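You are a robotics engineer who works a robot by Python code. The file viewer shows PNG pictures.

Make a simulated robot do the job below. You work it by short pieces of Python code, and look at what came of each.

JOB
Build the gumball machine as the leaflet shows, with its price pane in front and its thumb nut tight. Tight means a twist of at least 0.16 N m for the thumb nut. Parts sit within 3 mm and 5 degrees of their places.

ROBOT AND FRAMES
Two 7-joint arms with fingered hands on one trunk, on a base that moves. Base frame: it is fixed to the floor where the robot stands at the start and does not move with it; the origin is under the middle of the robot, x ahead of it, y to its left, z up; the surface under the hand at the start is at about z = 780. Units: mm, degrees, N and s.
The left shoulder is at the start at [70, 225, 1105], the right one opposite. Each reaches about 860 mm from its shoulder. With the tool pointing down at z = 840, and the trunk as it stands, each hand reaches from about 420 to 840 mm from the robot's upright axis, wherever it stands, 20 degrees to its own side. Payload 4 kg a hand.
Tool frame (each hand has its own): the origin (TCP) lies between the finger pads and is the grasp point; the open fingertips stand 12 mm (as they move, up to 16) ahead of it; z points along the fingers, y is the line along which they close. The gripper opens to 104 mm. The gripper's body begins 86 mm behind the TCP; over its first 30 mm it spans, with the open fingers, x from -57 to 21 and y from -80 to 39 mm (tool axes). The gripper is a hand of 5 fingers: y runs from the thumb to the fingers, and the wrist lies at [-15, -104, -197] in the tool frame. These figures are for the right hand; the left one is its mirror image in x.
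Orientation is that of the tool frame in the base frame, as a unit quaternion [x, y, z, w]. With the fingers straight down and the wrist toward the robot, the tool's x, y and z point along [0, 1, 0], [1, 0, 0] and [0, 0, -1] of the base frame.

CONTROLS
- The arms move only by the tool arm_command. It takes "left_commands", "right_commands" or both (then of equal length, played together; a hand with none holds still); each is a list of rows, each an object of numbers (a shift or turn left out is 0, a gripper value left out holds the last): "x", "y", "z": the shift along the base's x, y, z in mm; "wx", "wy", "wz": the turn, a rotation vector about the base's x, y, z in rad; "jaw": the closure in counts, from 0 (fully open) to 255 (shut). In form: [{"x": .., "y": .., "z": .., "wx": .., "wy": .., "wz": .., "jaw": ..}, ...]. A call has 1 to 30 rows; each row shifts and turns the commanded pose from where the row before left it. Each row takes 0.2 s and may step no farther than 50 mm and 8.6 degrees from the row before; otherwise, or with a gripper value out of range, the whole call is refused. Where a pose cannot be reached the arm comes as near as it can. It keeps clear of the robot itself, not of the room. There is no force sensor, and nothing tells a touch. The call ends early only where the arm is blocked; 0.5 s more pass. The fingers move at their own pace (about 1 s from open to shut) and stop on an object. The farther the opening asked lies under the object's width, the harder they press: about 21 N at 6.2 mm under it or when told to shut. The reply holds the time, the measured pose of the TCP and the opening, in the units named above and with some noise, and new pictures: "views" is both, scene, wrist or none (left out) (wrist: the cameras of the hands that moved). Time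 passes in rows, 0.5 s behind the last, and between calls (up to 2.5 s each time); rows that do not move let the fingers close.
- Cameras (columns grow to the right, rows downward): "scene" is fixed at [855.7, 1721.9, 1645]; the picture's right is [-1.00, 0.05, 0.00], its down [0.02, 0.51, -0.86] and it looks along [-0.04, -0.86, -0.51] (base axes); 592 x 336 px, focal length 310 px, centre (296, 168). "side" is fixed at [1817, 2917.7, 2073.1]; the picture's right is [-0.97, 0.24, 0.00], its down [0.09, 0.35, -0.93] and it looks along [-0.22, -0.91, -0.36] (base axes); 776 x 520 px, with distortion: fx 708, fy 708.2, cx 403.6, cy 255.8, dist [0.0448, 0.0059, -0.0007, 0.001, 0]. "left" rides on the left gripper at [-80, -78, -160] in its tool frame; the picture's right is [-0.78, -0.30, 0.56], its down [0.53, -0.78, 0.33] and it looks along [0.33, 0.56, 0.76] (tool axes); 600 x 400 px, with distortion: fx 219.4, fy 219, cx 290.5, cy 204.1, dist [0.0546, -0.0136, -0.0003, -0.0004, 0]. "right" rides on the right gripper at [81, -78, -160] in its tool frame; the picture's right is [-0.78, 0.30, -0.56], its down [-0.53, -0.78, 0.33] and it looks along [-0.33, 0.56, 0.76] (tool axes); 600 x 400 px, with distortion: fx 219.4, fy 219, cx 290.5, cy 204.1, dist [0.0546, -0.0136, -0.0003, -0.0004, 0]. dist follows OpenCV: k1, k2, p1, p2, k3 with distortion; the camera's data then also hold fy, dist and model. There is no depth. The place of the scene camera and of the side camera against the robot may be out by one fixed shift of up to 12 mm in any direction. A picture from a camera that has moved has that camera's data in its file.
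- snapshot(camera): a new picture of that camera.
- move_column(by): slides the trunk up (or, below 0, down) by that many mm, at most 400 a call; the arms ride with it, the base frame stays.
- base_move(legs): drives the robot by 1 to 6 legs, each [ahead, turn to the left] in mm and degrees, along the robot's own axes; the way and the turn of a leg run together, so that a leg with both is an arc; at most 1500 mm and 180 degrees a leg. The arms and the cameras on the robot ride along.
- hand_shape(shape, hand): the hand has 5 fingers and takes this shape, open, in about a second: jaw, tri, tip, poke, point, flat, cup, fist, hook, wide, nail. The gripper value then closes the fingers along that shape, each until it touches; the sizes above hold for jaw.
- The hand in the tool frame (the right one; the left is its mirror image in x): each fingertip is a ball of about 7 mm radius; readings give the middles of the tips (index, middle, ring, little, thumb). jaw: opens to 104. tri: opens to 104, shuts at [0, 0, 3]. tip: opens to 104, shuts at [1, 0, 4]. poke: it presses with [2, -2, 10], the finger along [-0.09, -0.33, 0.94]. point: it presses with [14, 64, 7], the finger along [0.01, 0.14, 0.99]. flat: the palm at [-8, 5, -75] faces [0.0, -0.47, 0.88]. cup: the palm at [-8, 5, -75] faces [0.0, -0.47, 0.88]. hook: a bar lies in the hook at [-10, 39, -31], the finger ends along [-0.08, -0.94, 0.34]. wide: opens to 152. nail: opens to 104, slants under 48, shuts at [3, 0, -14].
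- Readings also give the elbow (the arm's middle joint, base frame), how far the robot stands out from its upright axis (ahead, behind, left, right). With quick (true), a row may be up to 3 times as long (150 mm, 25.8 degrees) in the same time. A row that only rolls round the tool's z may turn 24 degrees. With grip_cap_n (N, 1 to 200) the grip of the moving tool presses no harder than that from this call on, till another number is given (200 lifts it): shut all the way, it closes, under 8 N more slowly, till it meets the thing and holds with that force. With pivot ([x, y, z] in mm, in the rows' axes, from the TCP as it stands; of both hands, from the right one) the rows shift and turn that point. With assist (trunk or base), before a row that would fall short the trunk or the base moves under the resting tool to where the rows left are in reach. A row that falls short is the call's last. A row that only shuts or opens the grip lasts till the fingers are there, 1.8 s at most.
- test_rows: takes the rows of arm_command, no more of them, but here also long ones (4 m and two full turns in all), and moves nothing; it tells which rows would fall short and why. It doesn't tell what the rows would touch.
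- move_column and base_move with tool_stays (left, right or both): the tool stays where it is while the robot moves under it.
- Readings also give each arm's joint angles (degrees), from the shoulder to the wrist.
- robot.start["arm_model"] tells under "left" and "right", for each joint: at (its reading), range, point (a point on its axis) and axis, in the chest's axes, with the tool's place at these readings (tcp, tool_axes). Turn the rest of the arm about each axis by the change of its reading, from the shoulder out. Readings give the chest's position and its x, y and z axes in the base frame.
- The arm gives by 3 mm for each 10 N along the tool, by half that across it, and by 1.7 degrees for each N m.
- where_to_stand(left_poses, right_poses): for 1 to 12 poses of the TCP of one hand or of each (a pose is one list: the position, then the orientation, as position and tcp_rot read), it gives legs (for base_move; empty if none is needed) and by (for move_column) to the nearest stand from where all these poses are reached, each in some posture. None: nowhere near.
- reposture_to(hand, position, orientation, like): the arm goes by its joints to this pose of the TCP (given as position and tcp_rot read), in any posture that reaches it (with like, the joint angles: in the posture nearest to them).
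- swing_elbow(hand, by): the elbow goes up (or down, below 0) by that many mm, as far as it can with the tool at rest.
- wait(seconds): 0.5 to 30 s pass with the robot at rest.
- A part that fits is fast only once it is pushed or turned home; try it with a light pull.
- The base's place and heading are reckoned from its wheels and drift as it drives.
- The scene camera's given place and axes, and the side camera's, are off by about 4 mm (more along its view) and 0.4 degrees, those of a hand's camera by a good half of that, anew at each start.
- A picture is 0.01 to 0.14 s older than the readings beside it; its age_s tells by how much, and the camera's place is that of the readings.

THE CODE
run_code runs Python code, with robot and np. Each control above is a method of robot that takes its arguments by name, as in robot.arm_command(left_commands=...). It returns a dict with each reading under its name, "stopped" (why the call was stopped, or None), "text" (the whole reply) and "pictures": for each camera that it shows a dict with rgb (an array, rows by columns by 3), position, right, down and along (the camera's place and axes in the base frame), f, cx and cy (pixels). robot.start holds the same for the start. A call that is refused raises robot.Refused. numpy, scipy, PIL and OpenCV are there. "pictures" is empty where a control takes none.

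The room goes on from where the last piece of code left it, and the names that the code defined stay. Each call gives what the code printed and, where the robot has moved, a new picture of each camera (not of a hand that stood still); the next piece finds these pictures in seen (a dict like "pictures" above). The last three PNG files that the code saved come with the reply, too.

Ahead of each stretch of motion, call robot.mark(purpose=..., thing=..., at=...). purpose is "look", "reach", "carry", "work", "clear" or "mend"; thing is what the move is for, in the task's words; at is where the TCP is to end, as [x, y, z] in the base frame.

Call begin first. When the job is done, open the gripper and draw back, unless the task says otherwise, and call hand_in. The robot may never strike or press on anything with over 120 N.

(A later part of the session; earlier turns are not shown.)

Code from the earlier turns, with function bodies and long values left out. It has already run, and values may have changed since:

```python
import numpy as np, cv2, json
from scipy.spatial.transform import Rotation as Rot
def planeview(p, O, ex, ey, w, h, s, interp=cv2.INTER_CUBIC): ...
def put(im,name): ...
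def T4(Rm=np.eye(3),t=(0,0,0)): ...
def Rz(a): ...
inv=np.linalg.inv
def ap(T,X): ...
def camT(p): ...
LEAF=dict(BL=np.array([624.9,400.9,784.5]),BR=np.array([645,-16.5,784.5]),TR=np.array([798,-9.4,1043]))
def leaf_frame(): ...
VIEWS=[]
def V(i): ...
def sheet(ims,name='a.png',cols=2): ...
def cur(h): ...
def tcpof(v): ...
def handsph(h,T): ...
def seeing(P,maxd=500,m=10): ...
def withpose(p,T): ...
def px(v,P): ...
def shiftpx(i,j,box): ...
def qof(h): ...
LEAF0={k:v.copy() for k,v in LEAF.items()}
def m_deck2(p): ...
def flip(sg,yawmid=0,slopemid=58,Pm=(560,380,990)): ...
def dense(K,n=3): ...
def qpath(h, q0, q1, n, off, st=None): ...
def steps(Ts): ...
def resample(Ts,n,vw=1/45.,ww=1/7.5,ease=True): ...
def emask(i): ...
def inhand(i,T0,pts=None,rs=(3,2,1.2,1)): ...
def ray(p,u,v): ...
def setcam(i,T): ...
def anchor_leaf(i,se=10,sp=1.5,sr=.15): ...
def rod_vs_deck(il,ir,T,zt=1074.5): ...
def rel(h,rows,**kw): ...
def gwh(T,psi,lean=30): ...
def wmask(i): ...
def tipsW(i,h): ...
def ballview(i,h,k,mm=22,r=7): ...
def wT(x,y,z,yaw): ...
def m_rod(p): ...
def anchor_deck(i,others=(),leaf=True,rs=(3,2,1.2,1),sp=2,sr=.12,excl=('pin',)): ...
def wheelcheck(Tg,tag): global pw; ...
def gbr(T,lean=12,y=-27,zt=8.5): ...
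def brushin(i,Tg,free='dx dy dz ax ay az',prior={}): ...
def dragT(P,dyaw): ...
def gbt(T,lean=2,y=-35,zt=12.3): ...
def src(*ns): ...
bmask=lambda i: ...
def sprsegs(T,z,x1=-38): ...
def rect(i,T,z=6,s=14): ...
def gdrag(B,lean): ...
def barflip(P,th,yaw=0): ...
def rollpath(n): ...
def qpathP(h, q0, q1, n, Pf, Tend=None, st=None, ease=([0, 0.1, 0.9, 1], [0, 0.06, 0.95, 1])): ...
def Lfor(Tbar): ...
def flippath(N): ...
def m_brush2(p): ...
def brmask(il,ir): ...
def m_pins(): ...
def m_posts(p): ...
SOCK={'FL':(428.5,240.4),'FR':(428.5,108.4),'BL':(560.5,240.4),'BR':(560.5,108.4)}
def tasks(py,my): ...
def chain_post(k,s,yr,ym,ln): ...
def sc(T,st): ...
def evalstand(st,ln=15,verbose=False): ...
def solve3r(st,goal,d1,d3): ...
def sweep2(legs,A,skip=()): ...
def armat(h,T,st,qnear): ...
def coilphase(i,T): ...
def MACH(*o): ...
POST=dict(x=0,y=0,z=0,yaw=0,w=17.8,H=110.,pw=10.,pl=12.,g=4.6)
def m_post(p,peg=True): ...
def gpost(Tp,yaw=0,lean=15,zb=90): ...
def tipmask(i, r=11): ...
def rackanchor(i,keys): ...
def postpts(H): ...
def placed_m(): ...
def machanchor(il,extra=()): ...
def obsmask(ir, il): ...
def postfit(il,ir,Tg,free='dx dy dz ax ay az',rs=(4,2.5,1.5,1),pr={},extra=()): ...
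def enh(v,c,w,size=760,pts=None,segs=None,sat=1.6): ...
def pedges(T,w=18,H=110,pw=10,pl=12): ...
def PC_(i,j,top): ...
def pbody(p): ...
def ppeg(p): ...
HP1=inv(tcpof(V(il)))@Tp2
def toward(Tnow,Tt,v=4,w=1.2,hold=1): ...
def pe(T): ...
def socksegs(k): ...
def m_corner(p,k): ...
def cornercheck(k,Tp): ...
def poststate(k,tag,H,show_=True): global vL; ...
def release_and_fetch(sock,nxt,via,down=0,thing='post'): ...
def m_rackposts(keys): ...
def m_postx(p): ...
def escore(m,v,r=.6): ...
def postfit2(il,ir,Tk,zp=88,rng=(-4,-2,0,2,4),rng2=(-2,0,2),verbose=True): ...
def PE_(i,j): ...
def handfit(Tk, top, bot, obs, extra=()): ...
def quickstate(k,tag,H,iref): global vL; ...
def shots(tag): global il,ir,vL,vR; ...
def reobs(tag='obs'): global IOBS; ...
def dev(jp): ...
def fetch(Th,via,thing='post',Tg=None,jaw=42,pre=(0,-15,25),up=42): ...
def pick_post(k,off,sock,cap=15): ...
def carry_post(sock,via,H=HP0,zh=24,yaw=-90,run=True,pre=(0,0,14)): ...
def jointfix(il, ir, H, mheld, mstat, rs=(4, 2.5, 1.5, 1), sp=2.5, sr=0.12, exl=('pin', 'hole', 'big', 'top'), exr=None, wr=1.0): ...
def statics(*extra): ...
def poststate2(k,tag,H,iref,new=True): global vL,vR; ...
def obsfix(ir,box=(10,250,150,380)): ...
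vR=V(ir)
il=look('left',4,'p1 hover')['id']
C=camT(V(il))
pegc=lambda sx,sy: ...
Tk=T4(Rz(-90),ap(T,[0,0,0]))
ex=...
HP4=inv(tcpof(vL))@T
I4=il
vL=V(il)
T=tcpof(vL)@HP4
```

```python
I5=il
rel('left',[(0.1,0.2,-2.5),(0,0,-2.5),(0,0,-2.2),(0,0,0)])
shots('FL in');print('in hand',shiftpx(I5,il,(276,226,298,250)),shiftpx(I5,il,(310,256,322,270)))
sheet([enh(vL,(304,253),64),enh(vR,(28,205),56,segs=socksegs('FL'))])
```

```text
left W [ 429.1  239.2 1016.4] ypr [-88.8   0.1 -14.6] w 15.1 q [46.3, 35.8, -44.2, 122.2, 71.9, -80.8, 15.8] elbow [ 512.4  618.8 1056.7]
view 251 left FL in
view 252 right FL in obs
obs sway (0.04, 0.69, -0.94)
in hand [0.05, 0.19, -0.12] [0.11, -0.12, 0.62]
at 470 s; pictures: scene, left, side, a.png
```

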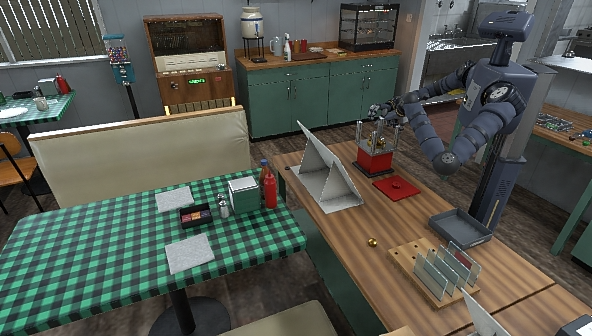

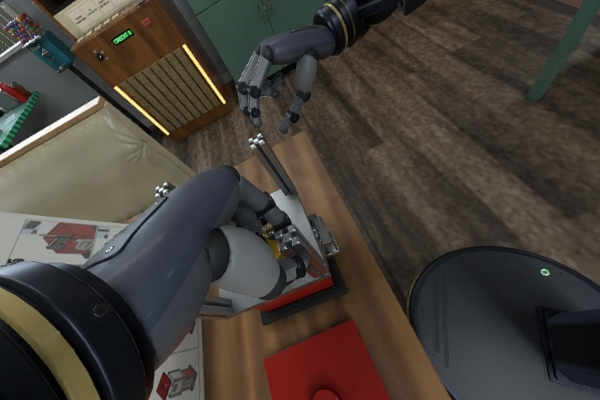

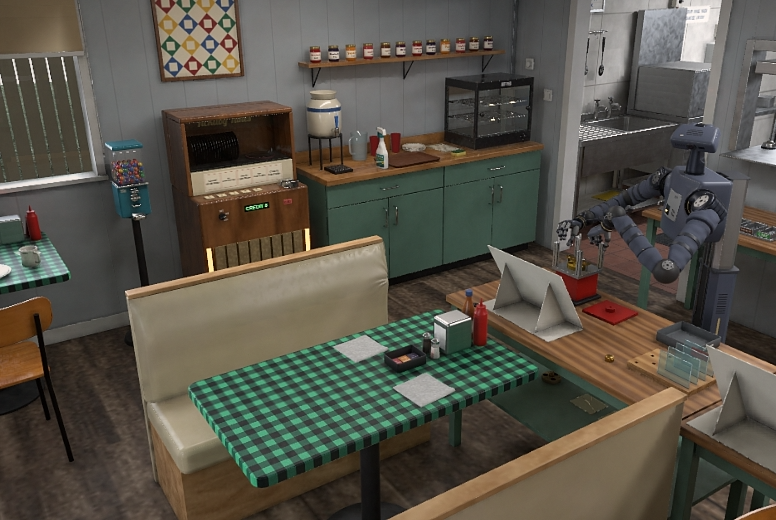

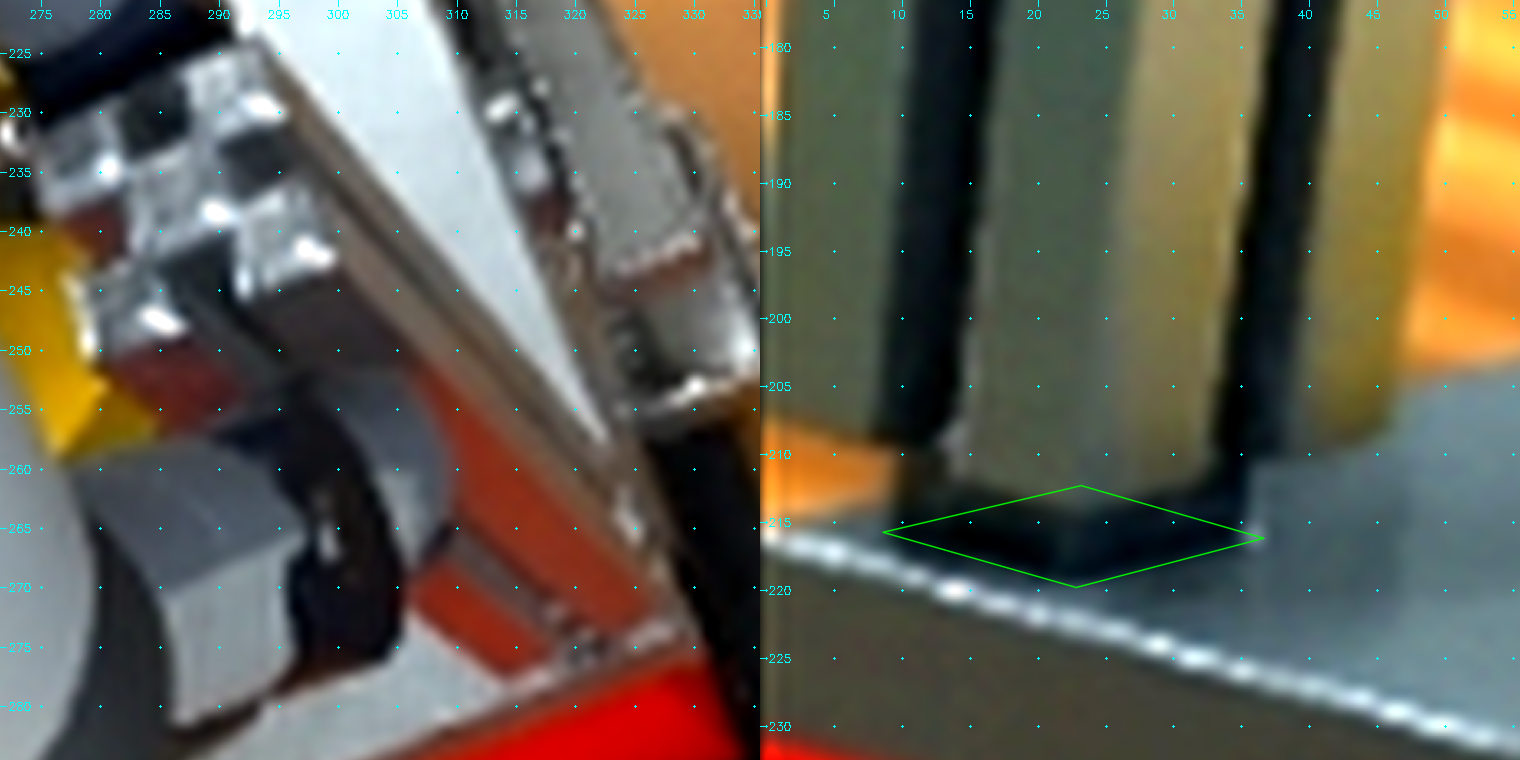

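```python
rel('left',[(0,0,-3),(0,0,-3),(0,0,-2.3),(0,0,0)])
shots('FL seat');print('in hand',shiftpx(I5,il,(276,226,298,250)),shiftpx(I5,il,(310,256,322,270)))
Ts_=T4(Rz(-90),(*SOCK['FL'],921))
sheet([enh(vL,(304,253),64),enh(vR,(28,205),56,segs=pe(Ts_))])
```

```text
left W [ 429.6  238.8 1008.3] ypr [-88.7   0.2 -14.6] w 15.1 q [45.3, 36.0, -44.5, 121.9, 71.2, -79.9, 15.1] elbow [ 511.9  619.  1051. ]
view 253 left FL seat
view 254 right FL seat obs
obs sway (0.03, 0.69, -0.94)
in hand [0.04, -0.06, -0.19] [0.07, 0.19, 0.25]
at 471 s; pictures: scene, left, side, a.png
```

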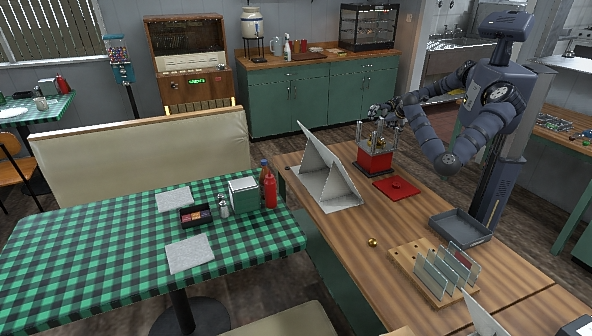

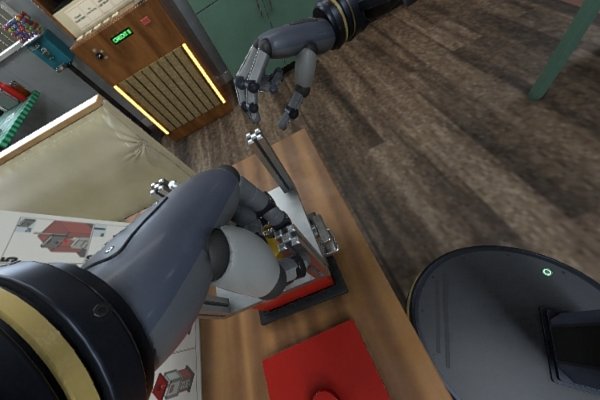

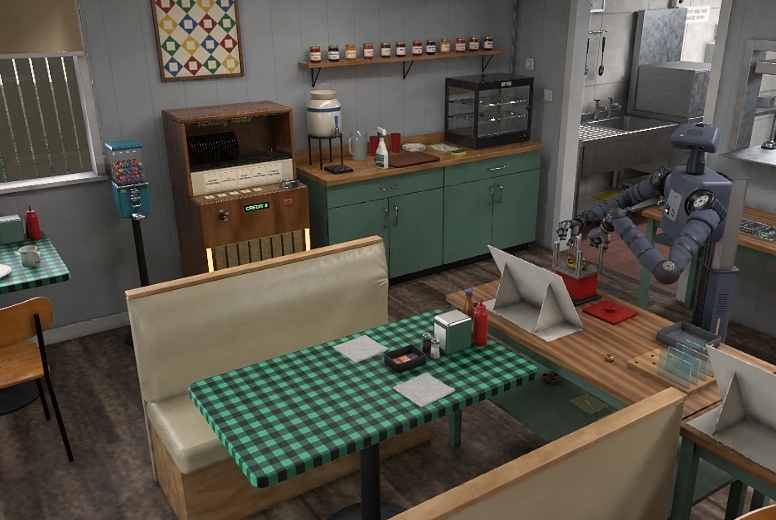

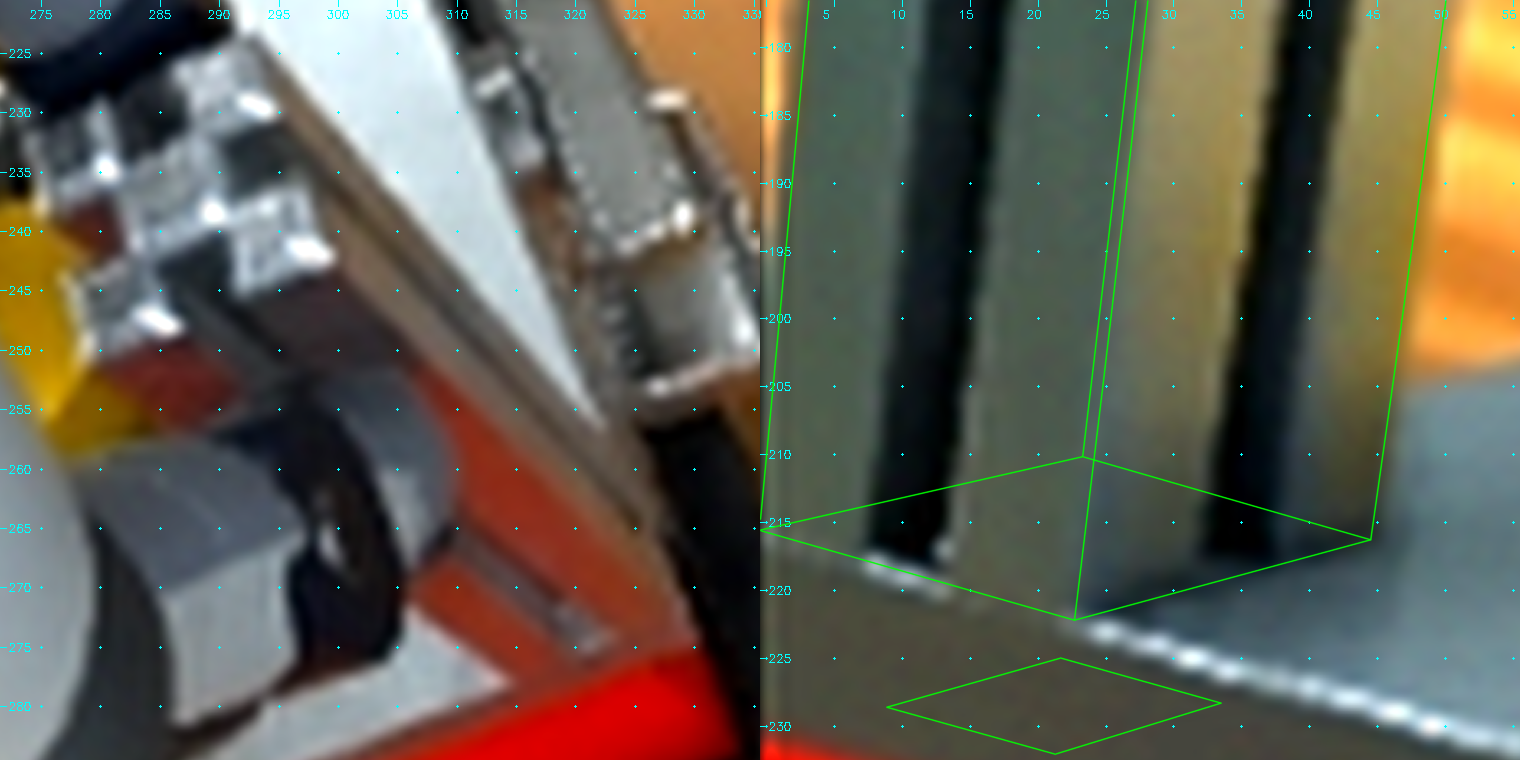

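```python
print(type(VIEWS),len(VIEWS))
for i in range(len(VIEWS)):
    v=V(i)
    c=np.array([680,878,860.])
    d=(c-v['position'])@v['along']
    if d>50 and d<700:
        q=px(v,c)
        if 0<q[0]<v['rgb'].shape[1] and 0<q[1]<v['rgb'].shape[0]: print(i,VIEWS[i].get('tag'),VIEWS[i].get('cam'),q.round(),v['position'].round(),round(d))
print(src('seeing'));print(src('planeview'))
```

```text
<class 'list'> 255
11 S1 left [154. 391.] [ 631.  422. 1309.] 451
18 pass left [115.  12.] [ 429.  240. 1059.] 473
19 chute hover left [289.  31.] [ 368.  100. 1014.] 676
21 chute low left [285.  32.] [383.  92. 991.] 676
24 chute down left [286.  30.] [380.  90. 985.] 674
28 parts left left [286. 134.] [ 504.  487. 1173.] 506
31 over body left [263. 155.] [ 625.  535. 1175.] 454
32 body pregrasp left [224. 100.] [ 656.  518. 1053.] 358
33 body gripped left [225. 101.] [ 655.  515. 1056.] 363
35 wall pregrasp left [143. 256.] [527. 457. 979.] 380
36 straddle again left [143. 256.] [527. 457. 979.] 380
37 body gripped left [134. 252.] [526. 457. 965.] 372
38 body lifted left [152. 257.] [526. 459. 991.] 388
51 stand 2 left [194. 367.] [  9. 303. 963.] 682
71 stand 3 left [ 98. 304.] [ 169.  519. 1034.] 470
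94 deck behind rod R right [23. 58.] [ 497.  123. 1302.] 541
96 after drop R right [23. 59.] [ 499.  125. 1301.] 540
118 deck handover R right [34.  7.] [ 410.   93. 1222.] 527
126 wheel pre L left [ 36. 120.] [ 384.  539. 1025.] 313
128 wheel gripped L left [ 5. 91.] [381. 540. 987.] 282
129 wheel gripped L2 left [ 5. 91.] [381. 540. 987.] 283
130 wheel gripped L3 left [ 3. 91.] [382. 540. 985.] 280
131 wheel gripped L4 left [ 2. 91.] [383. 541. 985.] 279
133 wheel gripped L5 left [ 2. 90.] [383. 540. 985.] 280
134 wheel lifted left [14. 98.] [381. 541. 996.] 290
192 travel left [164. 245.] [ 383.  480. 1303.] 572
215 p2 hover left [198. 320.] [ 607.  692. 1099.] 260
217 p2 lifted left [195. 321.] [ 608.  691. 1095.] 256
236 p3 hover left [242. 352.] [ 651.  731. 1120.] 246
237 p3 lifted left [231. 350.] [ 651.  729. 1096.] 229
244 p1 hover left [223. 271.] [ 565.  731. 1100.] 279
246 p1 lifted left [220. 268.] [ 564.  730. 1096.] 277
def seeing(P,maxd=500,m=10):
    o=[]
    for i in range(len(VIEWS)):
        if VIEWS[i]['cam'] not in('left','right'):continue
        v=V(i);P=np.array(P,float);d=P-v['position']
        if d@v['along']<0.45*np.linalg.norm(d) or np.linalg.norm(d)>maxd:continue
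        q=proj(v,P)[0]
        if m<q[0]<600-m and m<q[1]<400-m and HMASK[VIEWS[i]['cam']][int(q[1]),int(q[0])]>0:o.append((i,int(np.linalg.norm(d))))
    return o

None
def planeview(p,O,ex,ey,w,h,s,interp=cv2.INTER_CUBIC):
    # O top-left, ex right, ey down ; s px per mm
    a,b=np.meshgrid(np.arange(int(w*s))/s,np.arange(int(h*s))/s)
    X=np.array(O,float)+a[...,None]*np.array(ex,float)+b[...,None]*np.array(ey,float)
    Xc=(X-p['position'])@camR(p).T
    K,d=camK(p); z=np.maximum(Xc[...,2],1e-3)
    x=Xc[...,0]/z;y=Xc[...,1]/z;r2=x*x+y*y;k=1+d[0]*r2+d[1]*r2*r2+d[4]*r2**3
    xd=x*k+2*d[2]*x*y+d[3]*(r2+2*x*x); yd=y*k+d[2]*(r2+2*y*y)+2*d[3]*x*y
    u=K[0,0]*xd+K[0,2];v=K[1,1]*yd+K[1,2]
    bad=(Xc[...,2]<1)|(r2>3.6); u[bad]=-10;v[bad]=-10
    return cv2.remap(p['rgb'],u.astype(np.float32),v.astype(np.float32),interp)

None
at 471 s; pictures: none, as the robot has not moved
```

```python
ims=[]
for i,w in((28,130),(31,150),(32,170),(192,110)):
    v=V(i);ims.append(enh(v,px(v,[707,878,845]),w,sat=1.3))
sheet(ims)
ims=[]
for i,w in((126,200),(134,200),(215,200),(244,200)):
    v=V(i);c=px(v,[690,878,845]);c=np.clip(c,100,[500,300]);ims.append(enh(v,c,w,sat=1.3))
sheet(ims,'b.png')
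```

```text
at 471 s; pictures: a.png, b.png
```

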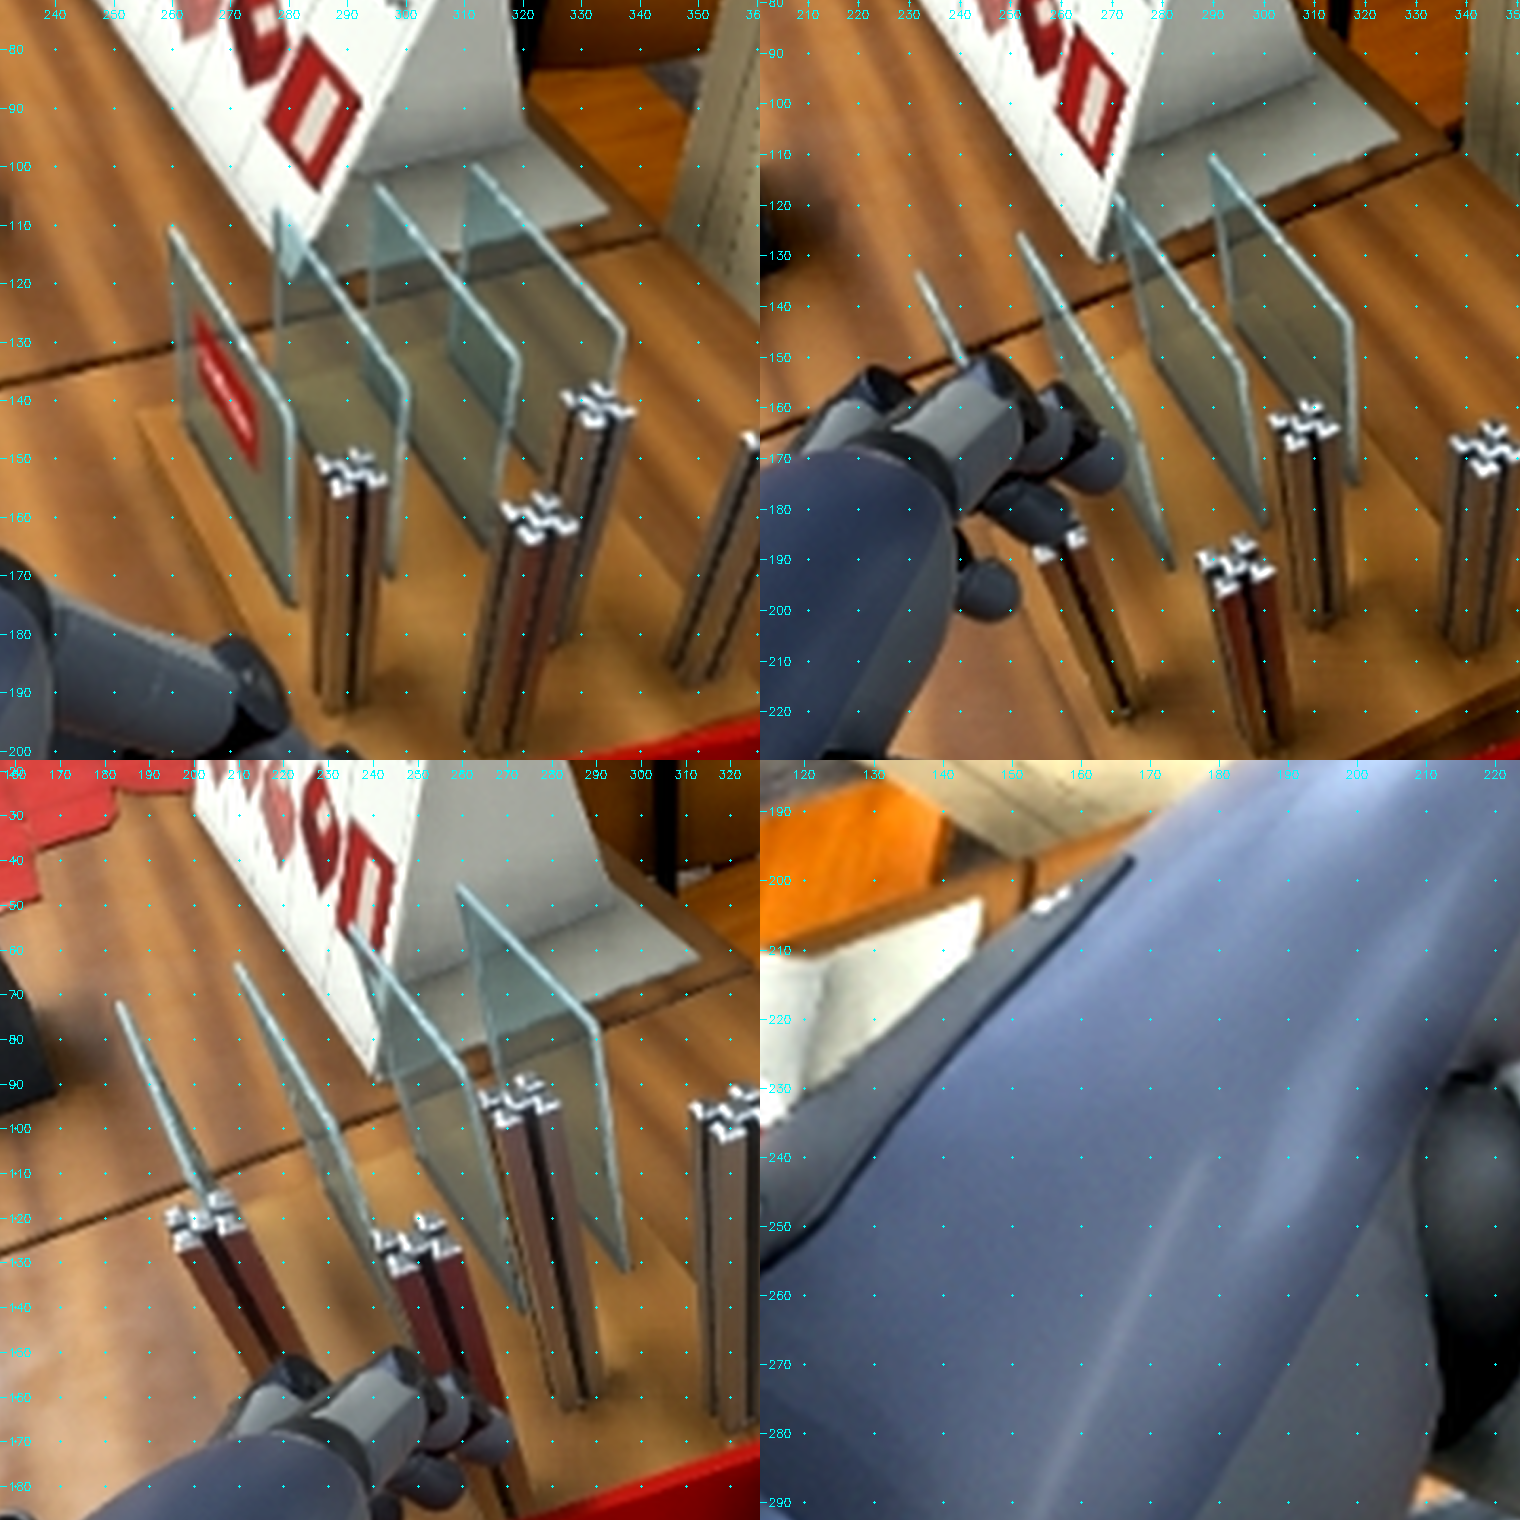

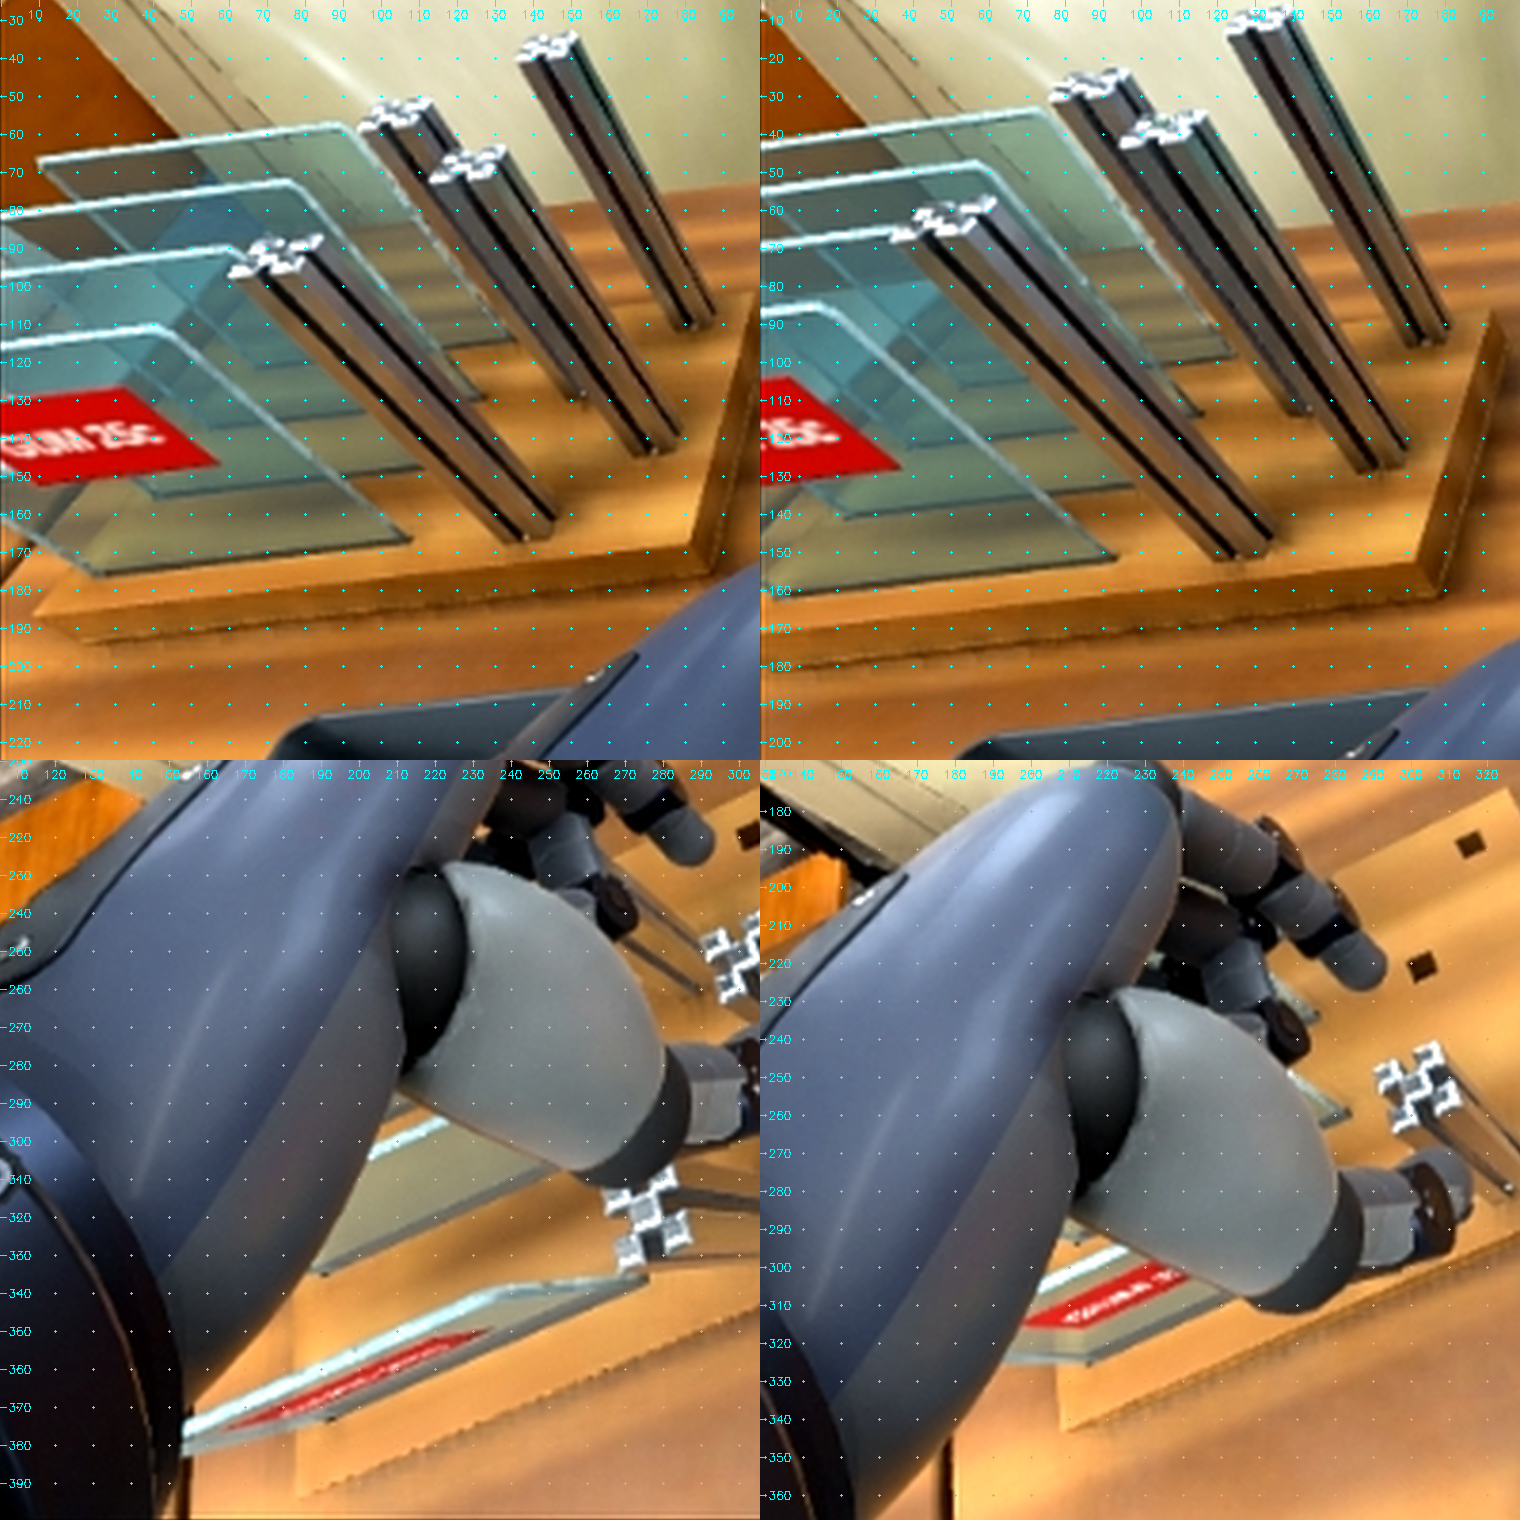

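```python
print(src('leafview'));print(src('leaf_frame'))
O_,ex_,uu_,W_,H_=leaf_frame();print(O_,ex_,uu_,W_,H_)
# leaflet at its first place
B0=LEAF0['BL'];e0=(LEAF0['BR']-B0);Wd=np.linalg.norm(e0);e0/=Wd;u0=LEAF0['TR']-LEAF0['BR'];Hd=np.linalg.norm(u0);u0/=Hd
P0=B0+e0*Wd*.25+u0*Hd*.12
print([s for s in seeing(P0,520) if s[0]<94])
P1=LEAF['BL']+ex_*Wd*.25+uu_*Hd*.12
print([s for s in seeing(P1,480) if s[0]>96])
```

```text
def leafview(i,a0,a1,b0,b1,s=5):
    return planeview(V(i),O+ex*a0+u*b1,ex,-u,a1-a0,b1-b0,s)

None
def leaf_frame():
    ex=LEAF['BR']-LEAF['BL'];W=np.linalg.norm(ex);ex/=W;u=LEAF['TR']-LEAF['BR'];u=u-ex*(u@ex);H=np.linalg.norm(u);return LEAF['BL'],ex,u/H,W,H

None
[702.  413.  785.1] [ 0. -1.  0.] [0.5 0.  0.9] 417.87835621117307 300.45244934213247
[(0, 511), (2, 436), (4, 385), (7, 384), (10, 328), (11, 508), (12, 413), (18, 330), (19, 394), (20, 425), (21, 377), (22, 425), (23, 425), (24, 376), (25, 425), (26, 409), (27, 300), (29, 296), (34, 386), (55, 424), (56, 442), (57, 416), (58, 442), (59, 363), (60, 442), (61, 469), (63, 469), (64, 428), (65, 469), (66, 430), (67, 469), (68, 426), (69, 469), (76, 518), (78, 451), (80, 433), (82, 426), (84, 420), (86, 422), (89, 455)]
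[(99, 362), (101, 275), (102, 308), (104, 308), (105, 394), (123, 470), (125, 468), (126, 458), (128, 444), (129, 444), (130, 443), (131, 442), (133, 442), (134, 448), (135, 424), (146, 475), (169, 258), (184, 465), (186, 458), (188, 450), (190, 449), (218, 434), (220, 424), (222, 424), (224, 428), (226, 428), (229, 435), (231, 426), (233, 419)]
at 471 s; pictures: none, as the robot has not moved
```

```python
ims=[planeview(V(i),B0+u0*Hd,e0,-u0,Wd,Hd,3.6) for i in (27,)]
put(ims[0],'a.png')
put(planeview(V(169),LEAF['BL']+uu_*Hd,ex_,-uu_,Wd,Hd,3.6),'b.png')
put(planeview(V(10),B0+u0*Hd,e0,-u0,Wd,Hd,3.6),'c.png')
```

```text
at 471 s; pictures: a.png, b.png, c.png
```

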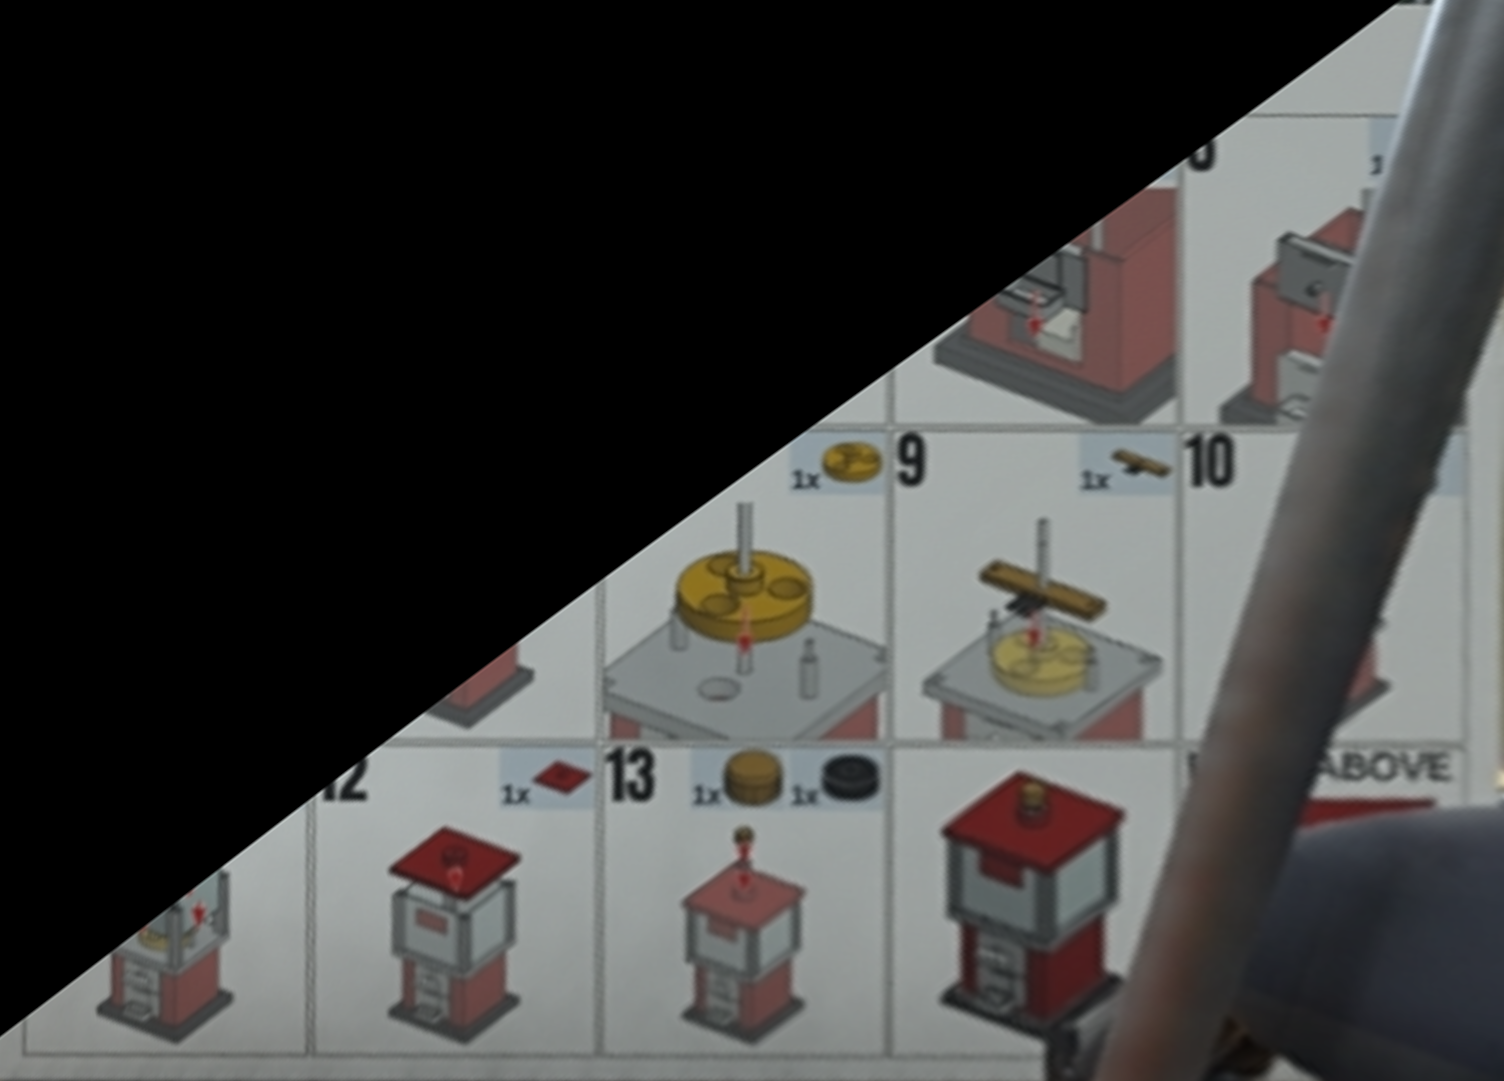

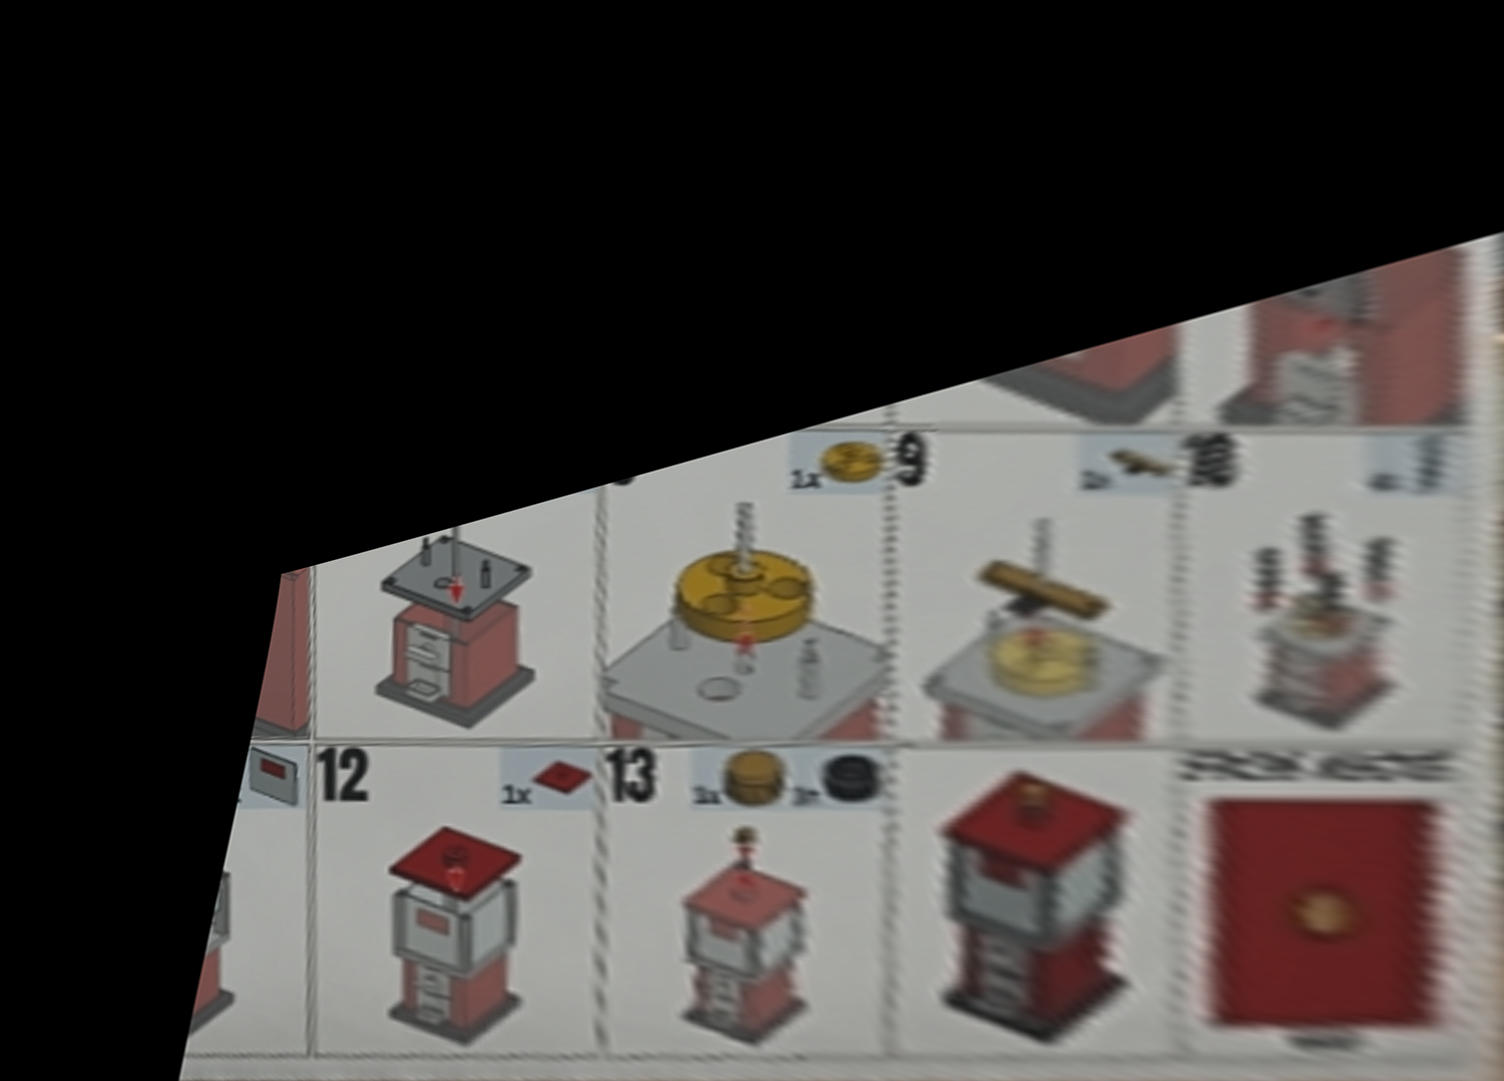

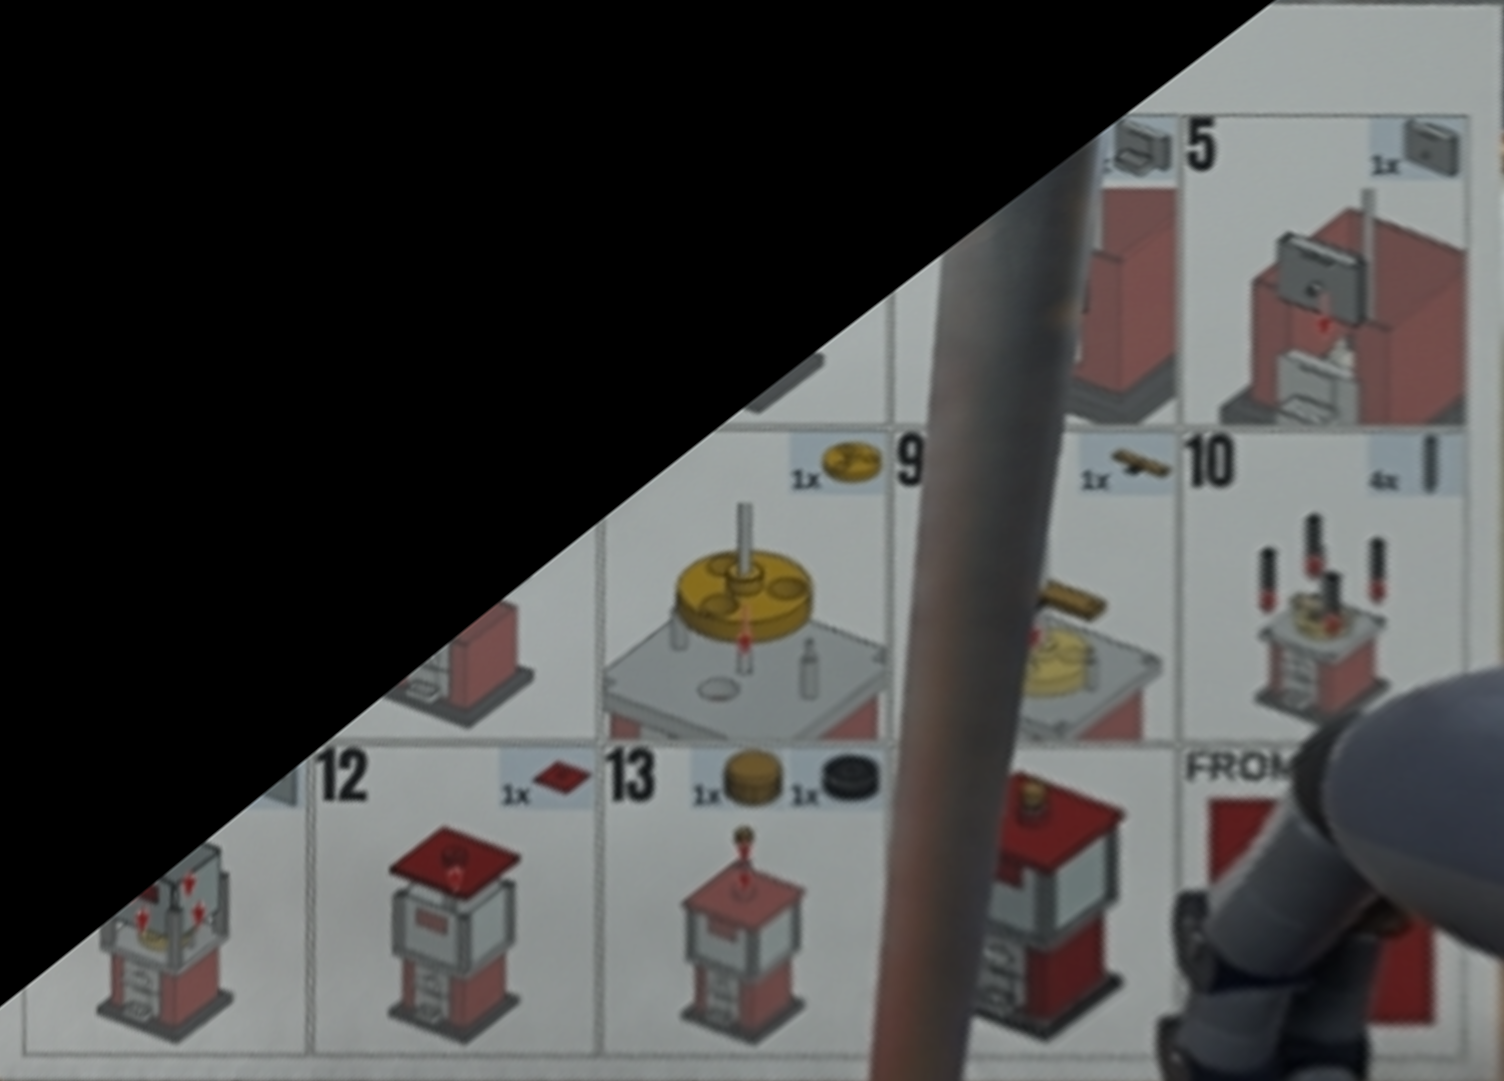

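```python
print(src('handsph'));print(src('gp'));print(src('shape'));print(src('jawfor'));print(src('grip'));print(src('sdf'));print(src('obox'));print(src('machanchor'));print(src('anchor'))
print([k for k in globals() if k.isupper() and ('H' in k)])
v=V(253);Tr=cur('right')
hp,hr=handsph('right',Tr);print(np.c_[ap(inv(Tr),hp),hr].round())
sheet([enh(v,(290,70),140,pts=hp,sat=1),enh(V(254),(70,70),140,sat=1)])
```

```text
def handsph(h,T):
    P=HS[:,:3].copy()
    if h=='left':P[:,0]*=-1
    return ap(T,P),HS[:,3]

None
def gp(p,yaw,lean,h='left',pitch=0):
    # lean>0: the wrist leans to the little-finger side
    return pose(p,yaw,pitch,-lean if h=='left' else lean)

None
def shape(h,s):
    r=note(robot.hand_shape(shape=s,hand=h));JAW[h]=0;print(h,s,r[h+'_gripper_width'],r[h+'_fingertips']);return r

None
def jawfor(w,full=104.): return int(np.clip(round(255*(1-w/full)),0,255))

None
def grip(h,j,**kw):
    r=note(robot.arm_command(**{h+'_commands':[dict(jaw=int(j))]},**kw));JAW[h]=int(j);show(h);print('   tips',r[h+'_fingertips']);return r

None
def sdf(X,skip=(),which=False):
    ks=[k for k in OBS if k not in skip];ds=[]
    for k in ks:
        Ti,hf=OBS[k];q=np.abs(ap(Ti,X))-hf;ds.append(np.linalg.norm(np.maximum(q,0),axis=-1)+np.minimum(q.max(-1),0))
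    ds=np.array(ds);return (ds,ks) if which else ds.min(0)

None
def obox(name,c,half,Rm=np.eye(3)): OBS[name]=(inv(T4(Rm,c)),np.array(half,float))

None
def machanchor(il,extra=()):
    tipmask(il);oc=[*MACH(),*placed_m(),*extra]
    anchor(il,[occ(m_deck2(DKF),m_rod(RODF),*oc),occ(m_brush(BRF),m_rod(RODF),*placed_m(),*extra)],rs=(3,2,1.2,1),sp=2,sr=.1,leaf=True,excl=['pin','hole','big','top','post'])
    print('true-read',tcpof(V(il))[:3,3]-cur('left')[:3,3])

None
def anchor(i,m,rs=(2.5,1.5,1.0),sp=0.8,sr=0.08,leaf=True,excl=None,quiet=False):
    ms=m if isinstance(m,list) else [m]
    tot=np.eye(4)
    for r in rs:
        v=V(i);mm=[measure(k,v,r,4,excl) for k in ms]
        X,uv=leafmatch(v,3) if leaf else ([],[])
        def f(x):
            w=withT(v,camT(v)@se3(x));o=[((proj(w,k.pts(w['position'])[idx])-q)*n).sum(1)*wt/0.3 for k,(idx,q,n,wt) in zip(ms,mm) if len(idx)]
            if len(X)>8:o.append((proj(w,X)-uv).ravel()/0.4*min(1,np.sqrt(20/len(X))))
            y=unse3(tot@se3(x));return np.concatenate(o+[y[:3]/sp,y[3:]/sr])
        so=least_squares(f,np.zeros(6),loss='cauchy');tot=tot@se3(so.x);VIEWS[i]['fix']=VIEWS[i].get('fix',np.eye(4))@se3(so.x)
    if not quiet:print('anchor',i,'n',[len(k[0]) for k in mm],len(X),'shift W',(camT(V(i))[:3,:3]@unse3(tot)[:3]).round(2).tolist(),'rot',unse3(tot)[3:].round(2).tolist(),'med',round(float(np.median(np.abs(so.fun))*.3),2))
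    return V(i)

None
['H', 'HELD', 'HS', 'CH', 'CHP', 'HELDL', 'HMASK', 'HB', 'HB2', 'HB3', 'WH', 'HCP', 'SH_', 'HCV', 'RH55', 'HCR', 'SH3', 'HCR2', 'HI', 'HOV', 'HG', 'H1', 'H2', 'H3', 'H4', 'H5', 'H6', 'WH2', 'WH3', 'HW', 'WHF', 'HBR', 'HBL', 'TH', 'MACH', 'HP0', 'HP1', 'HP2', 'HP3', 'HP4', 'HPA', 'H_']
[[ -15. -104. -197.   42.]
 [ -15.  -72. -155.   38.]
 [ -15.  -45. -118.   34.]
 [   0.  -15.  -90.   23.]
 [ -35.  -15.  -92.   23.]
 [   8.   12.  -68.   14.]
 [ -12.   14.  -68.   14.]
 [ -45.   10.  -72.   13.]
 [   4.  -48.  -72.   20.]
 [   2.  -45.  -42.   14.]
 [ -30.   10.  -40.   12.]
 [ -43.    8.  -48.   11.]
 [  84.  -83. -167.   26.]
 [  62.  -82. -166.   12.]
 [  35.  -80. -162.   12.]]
at 471 s; pictures: a.png
```

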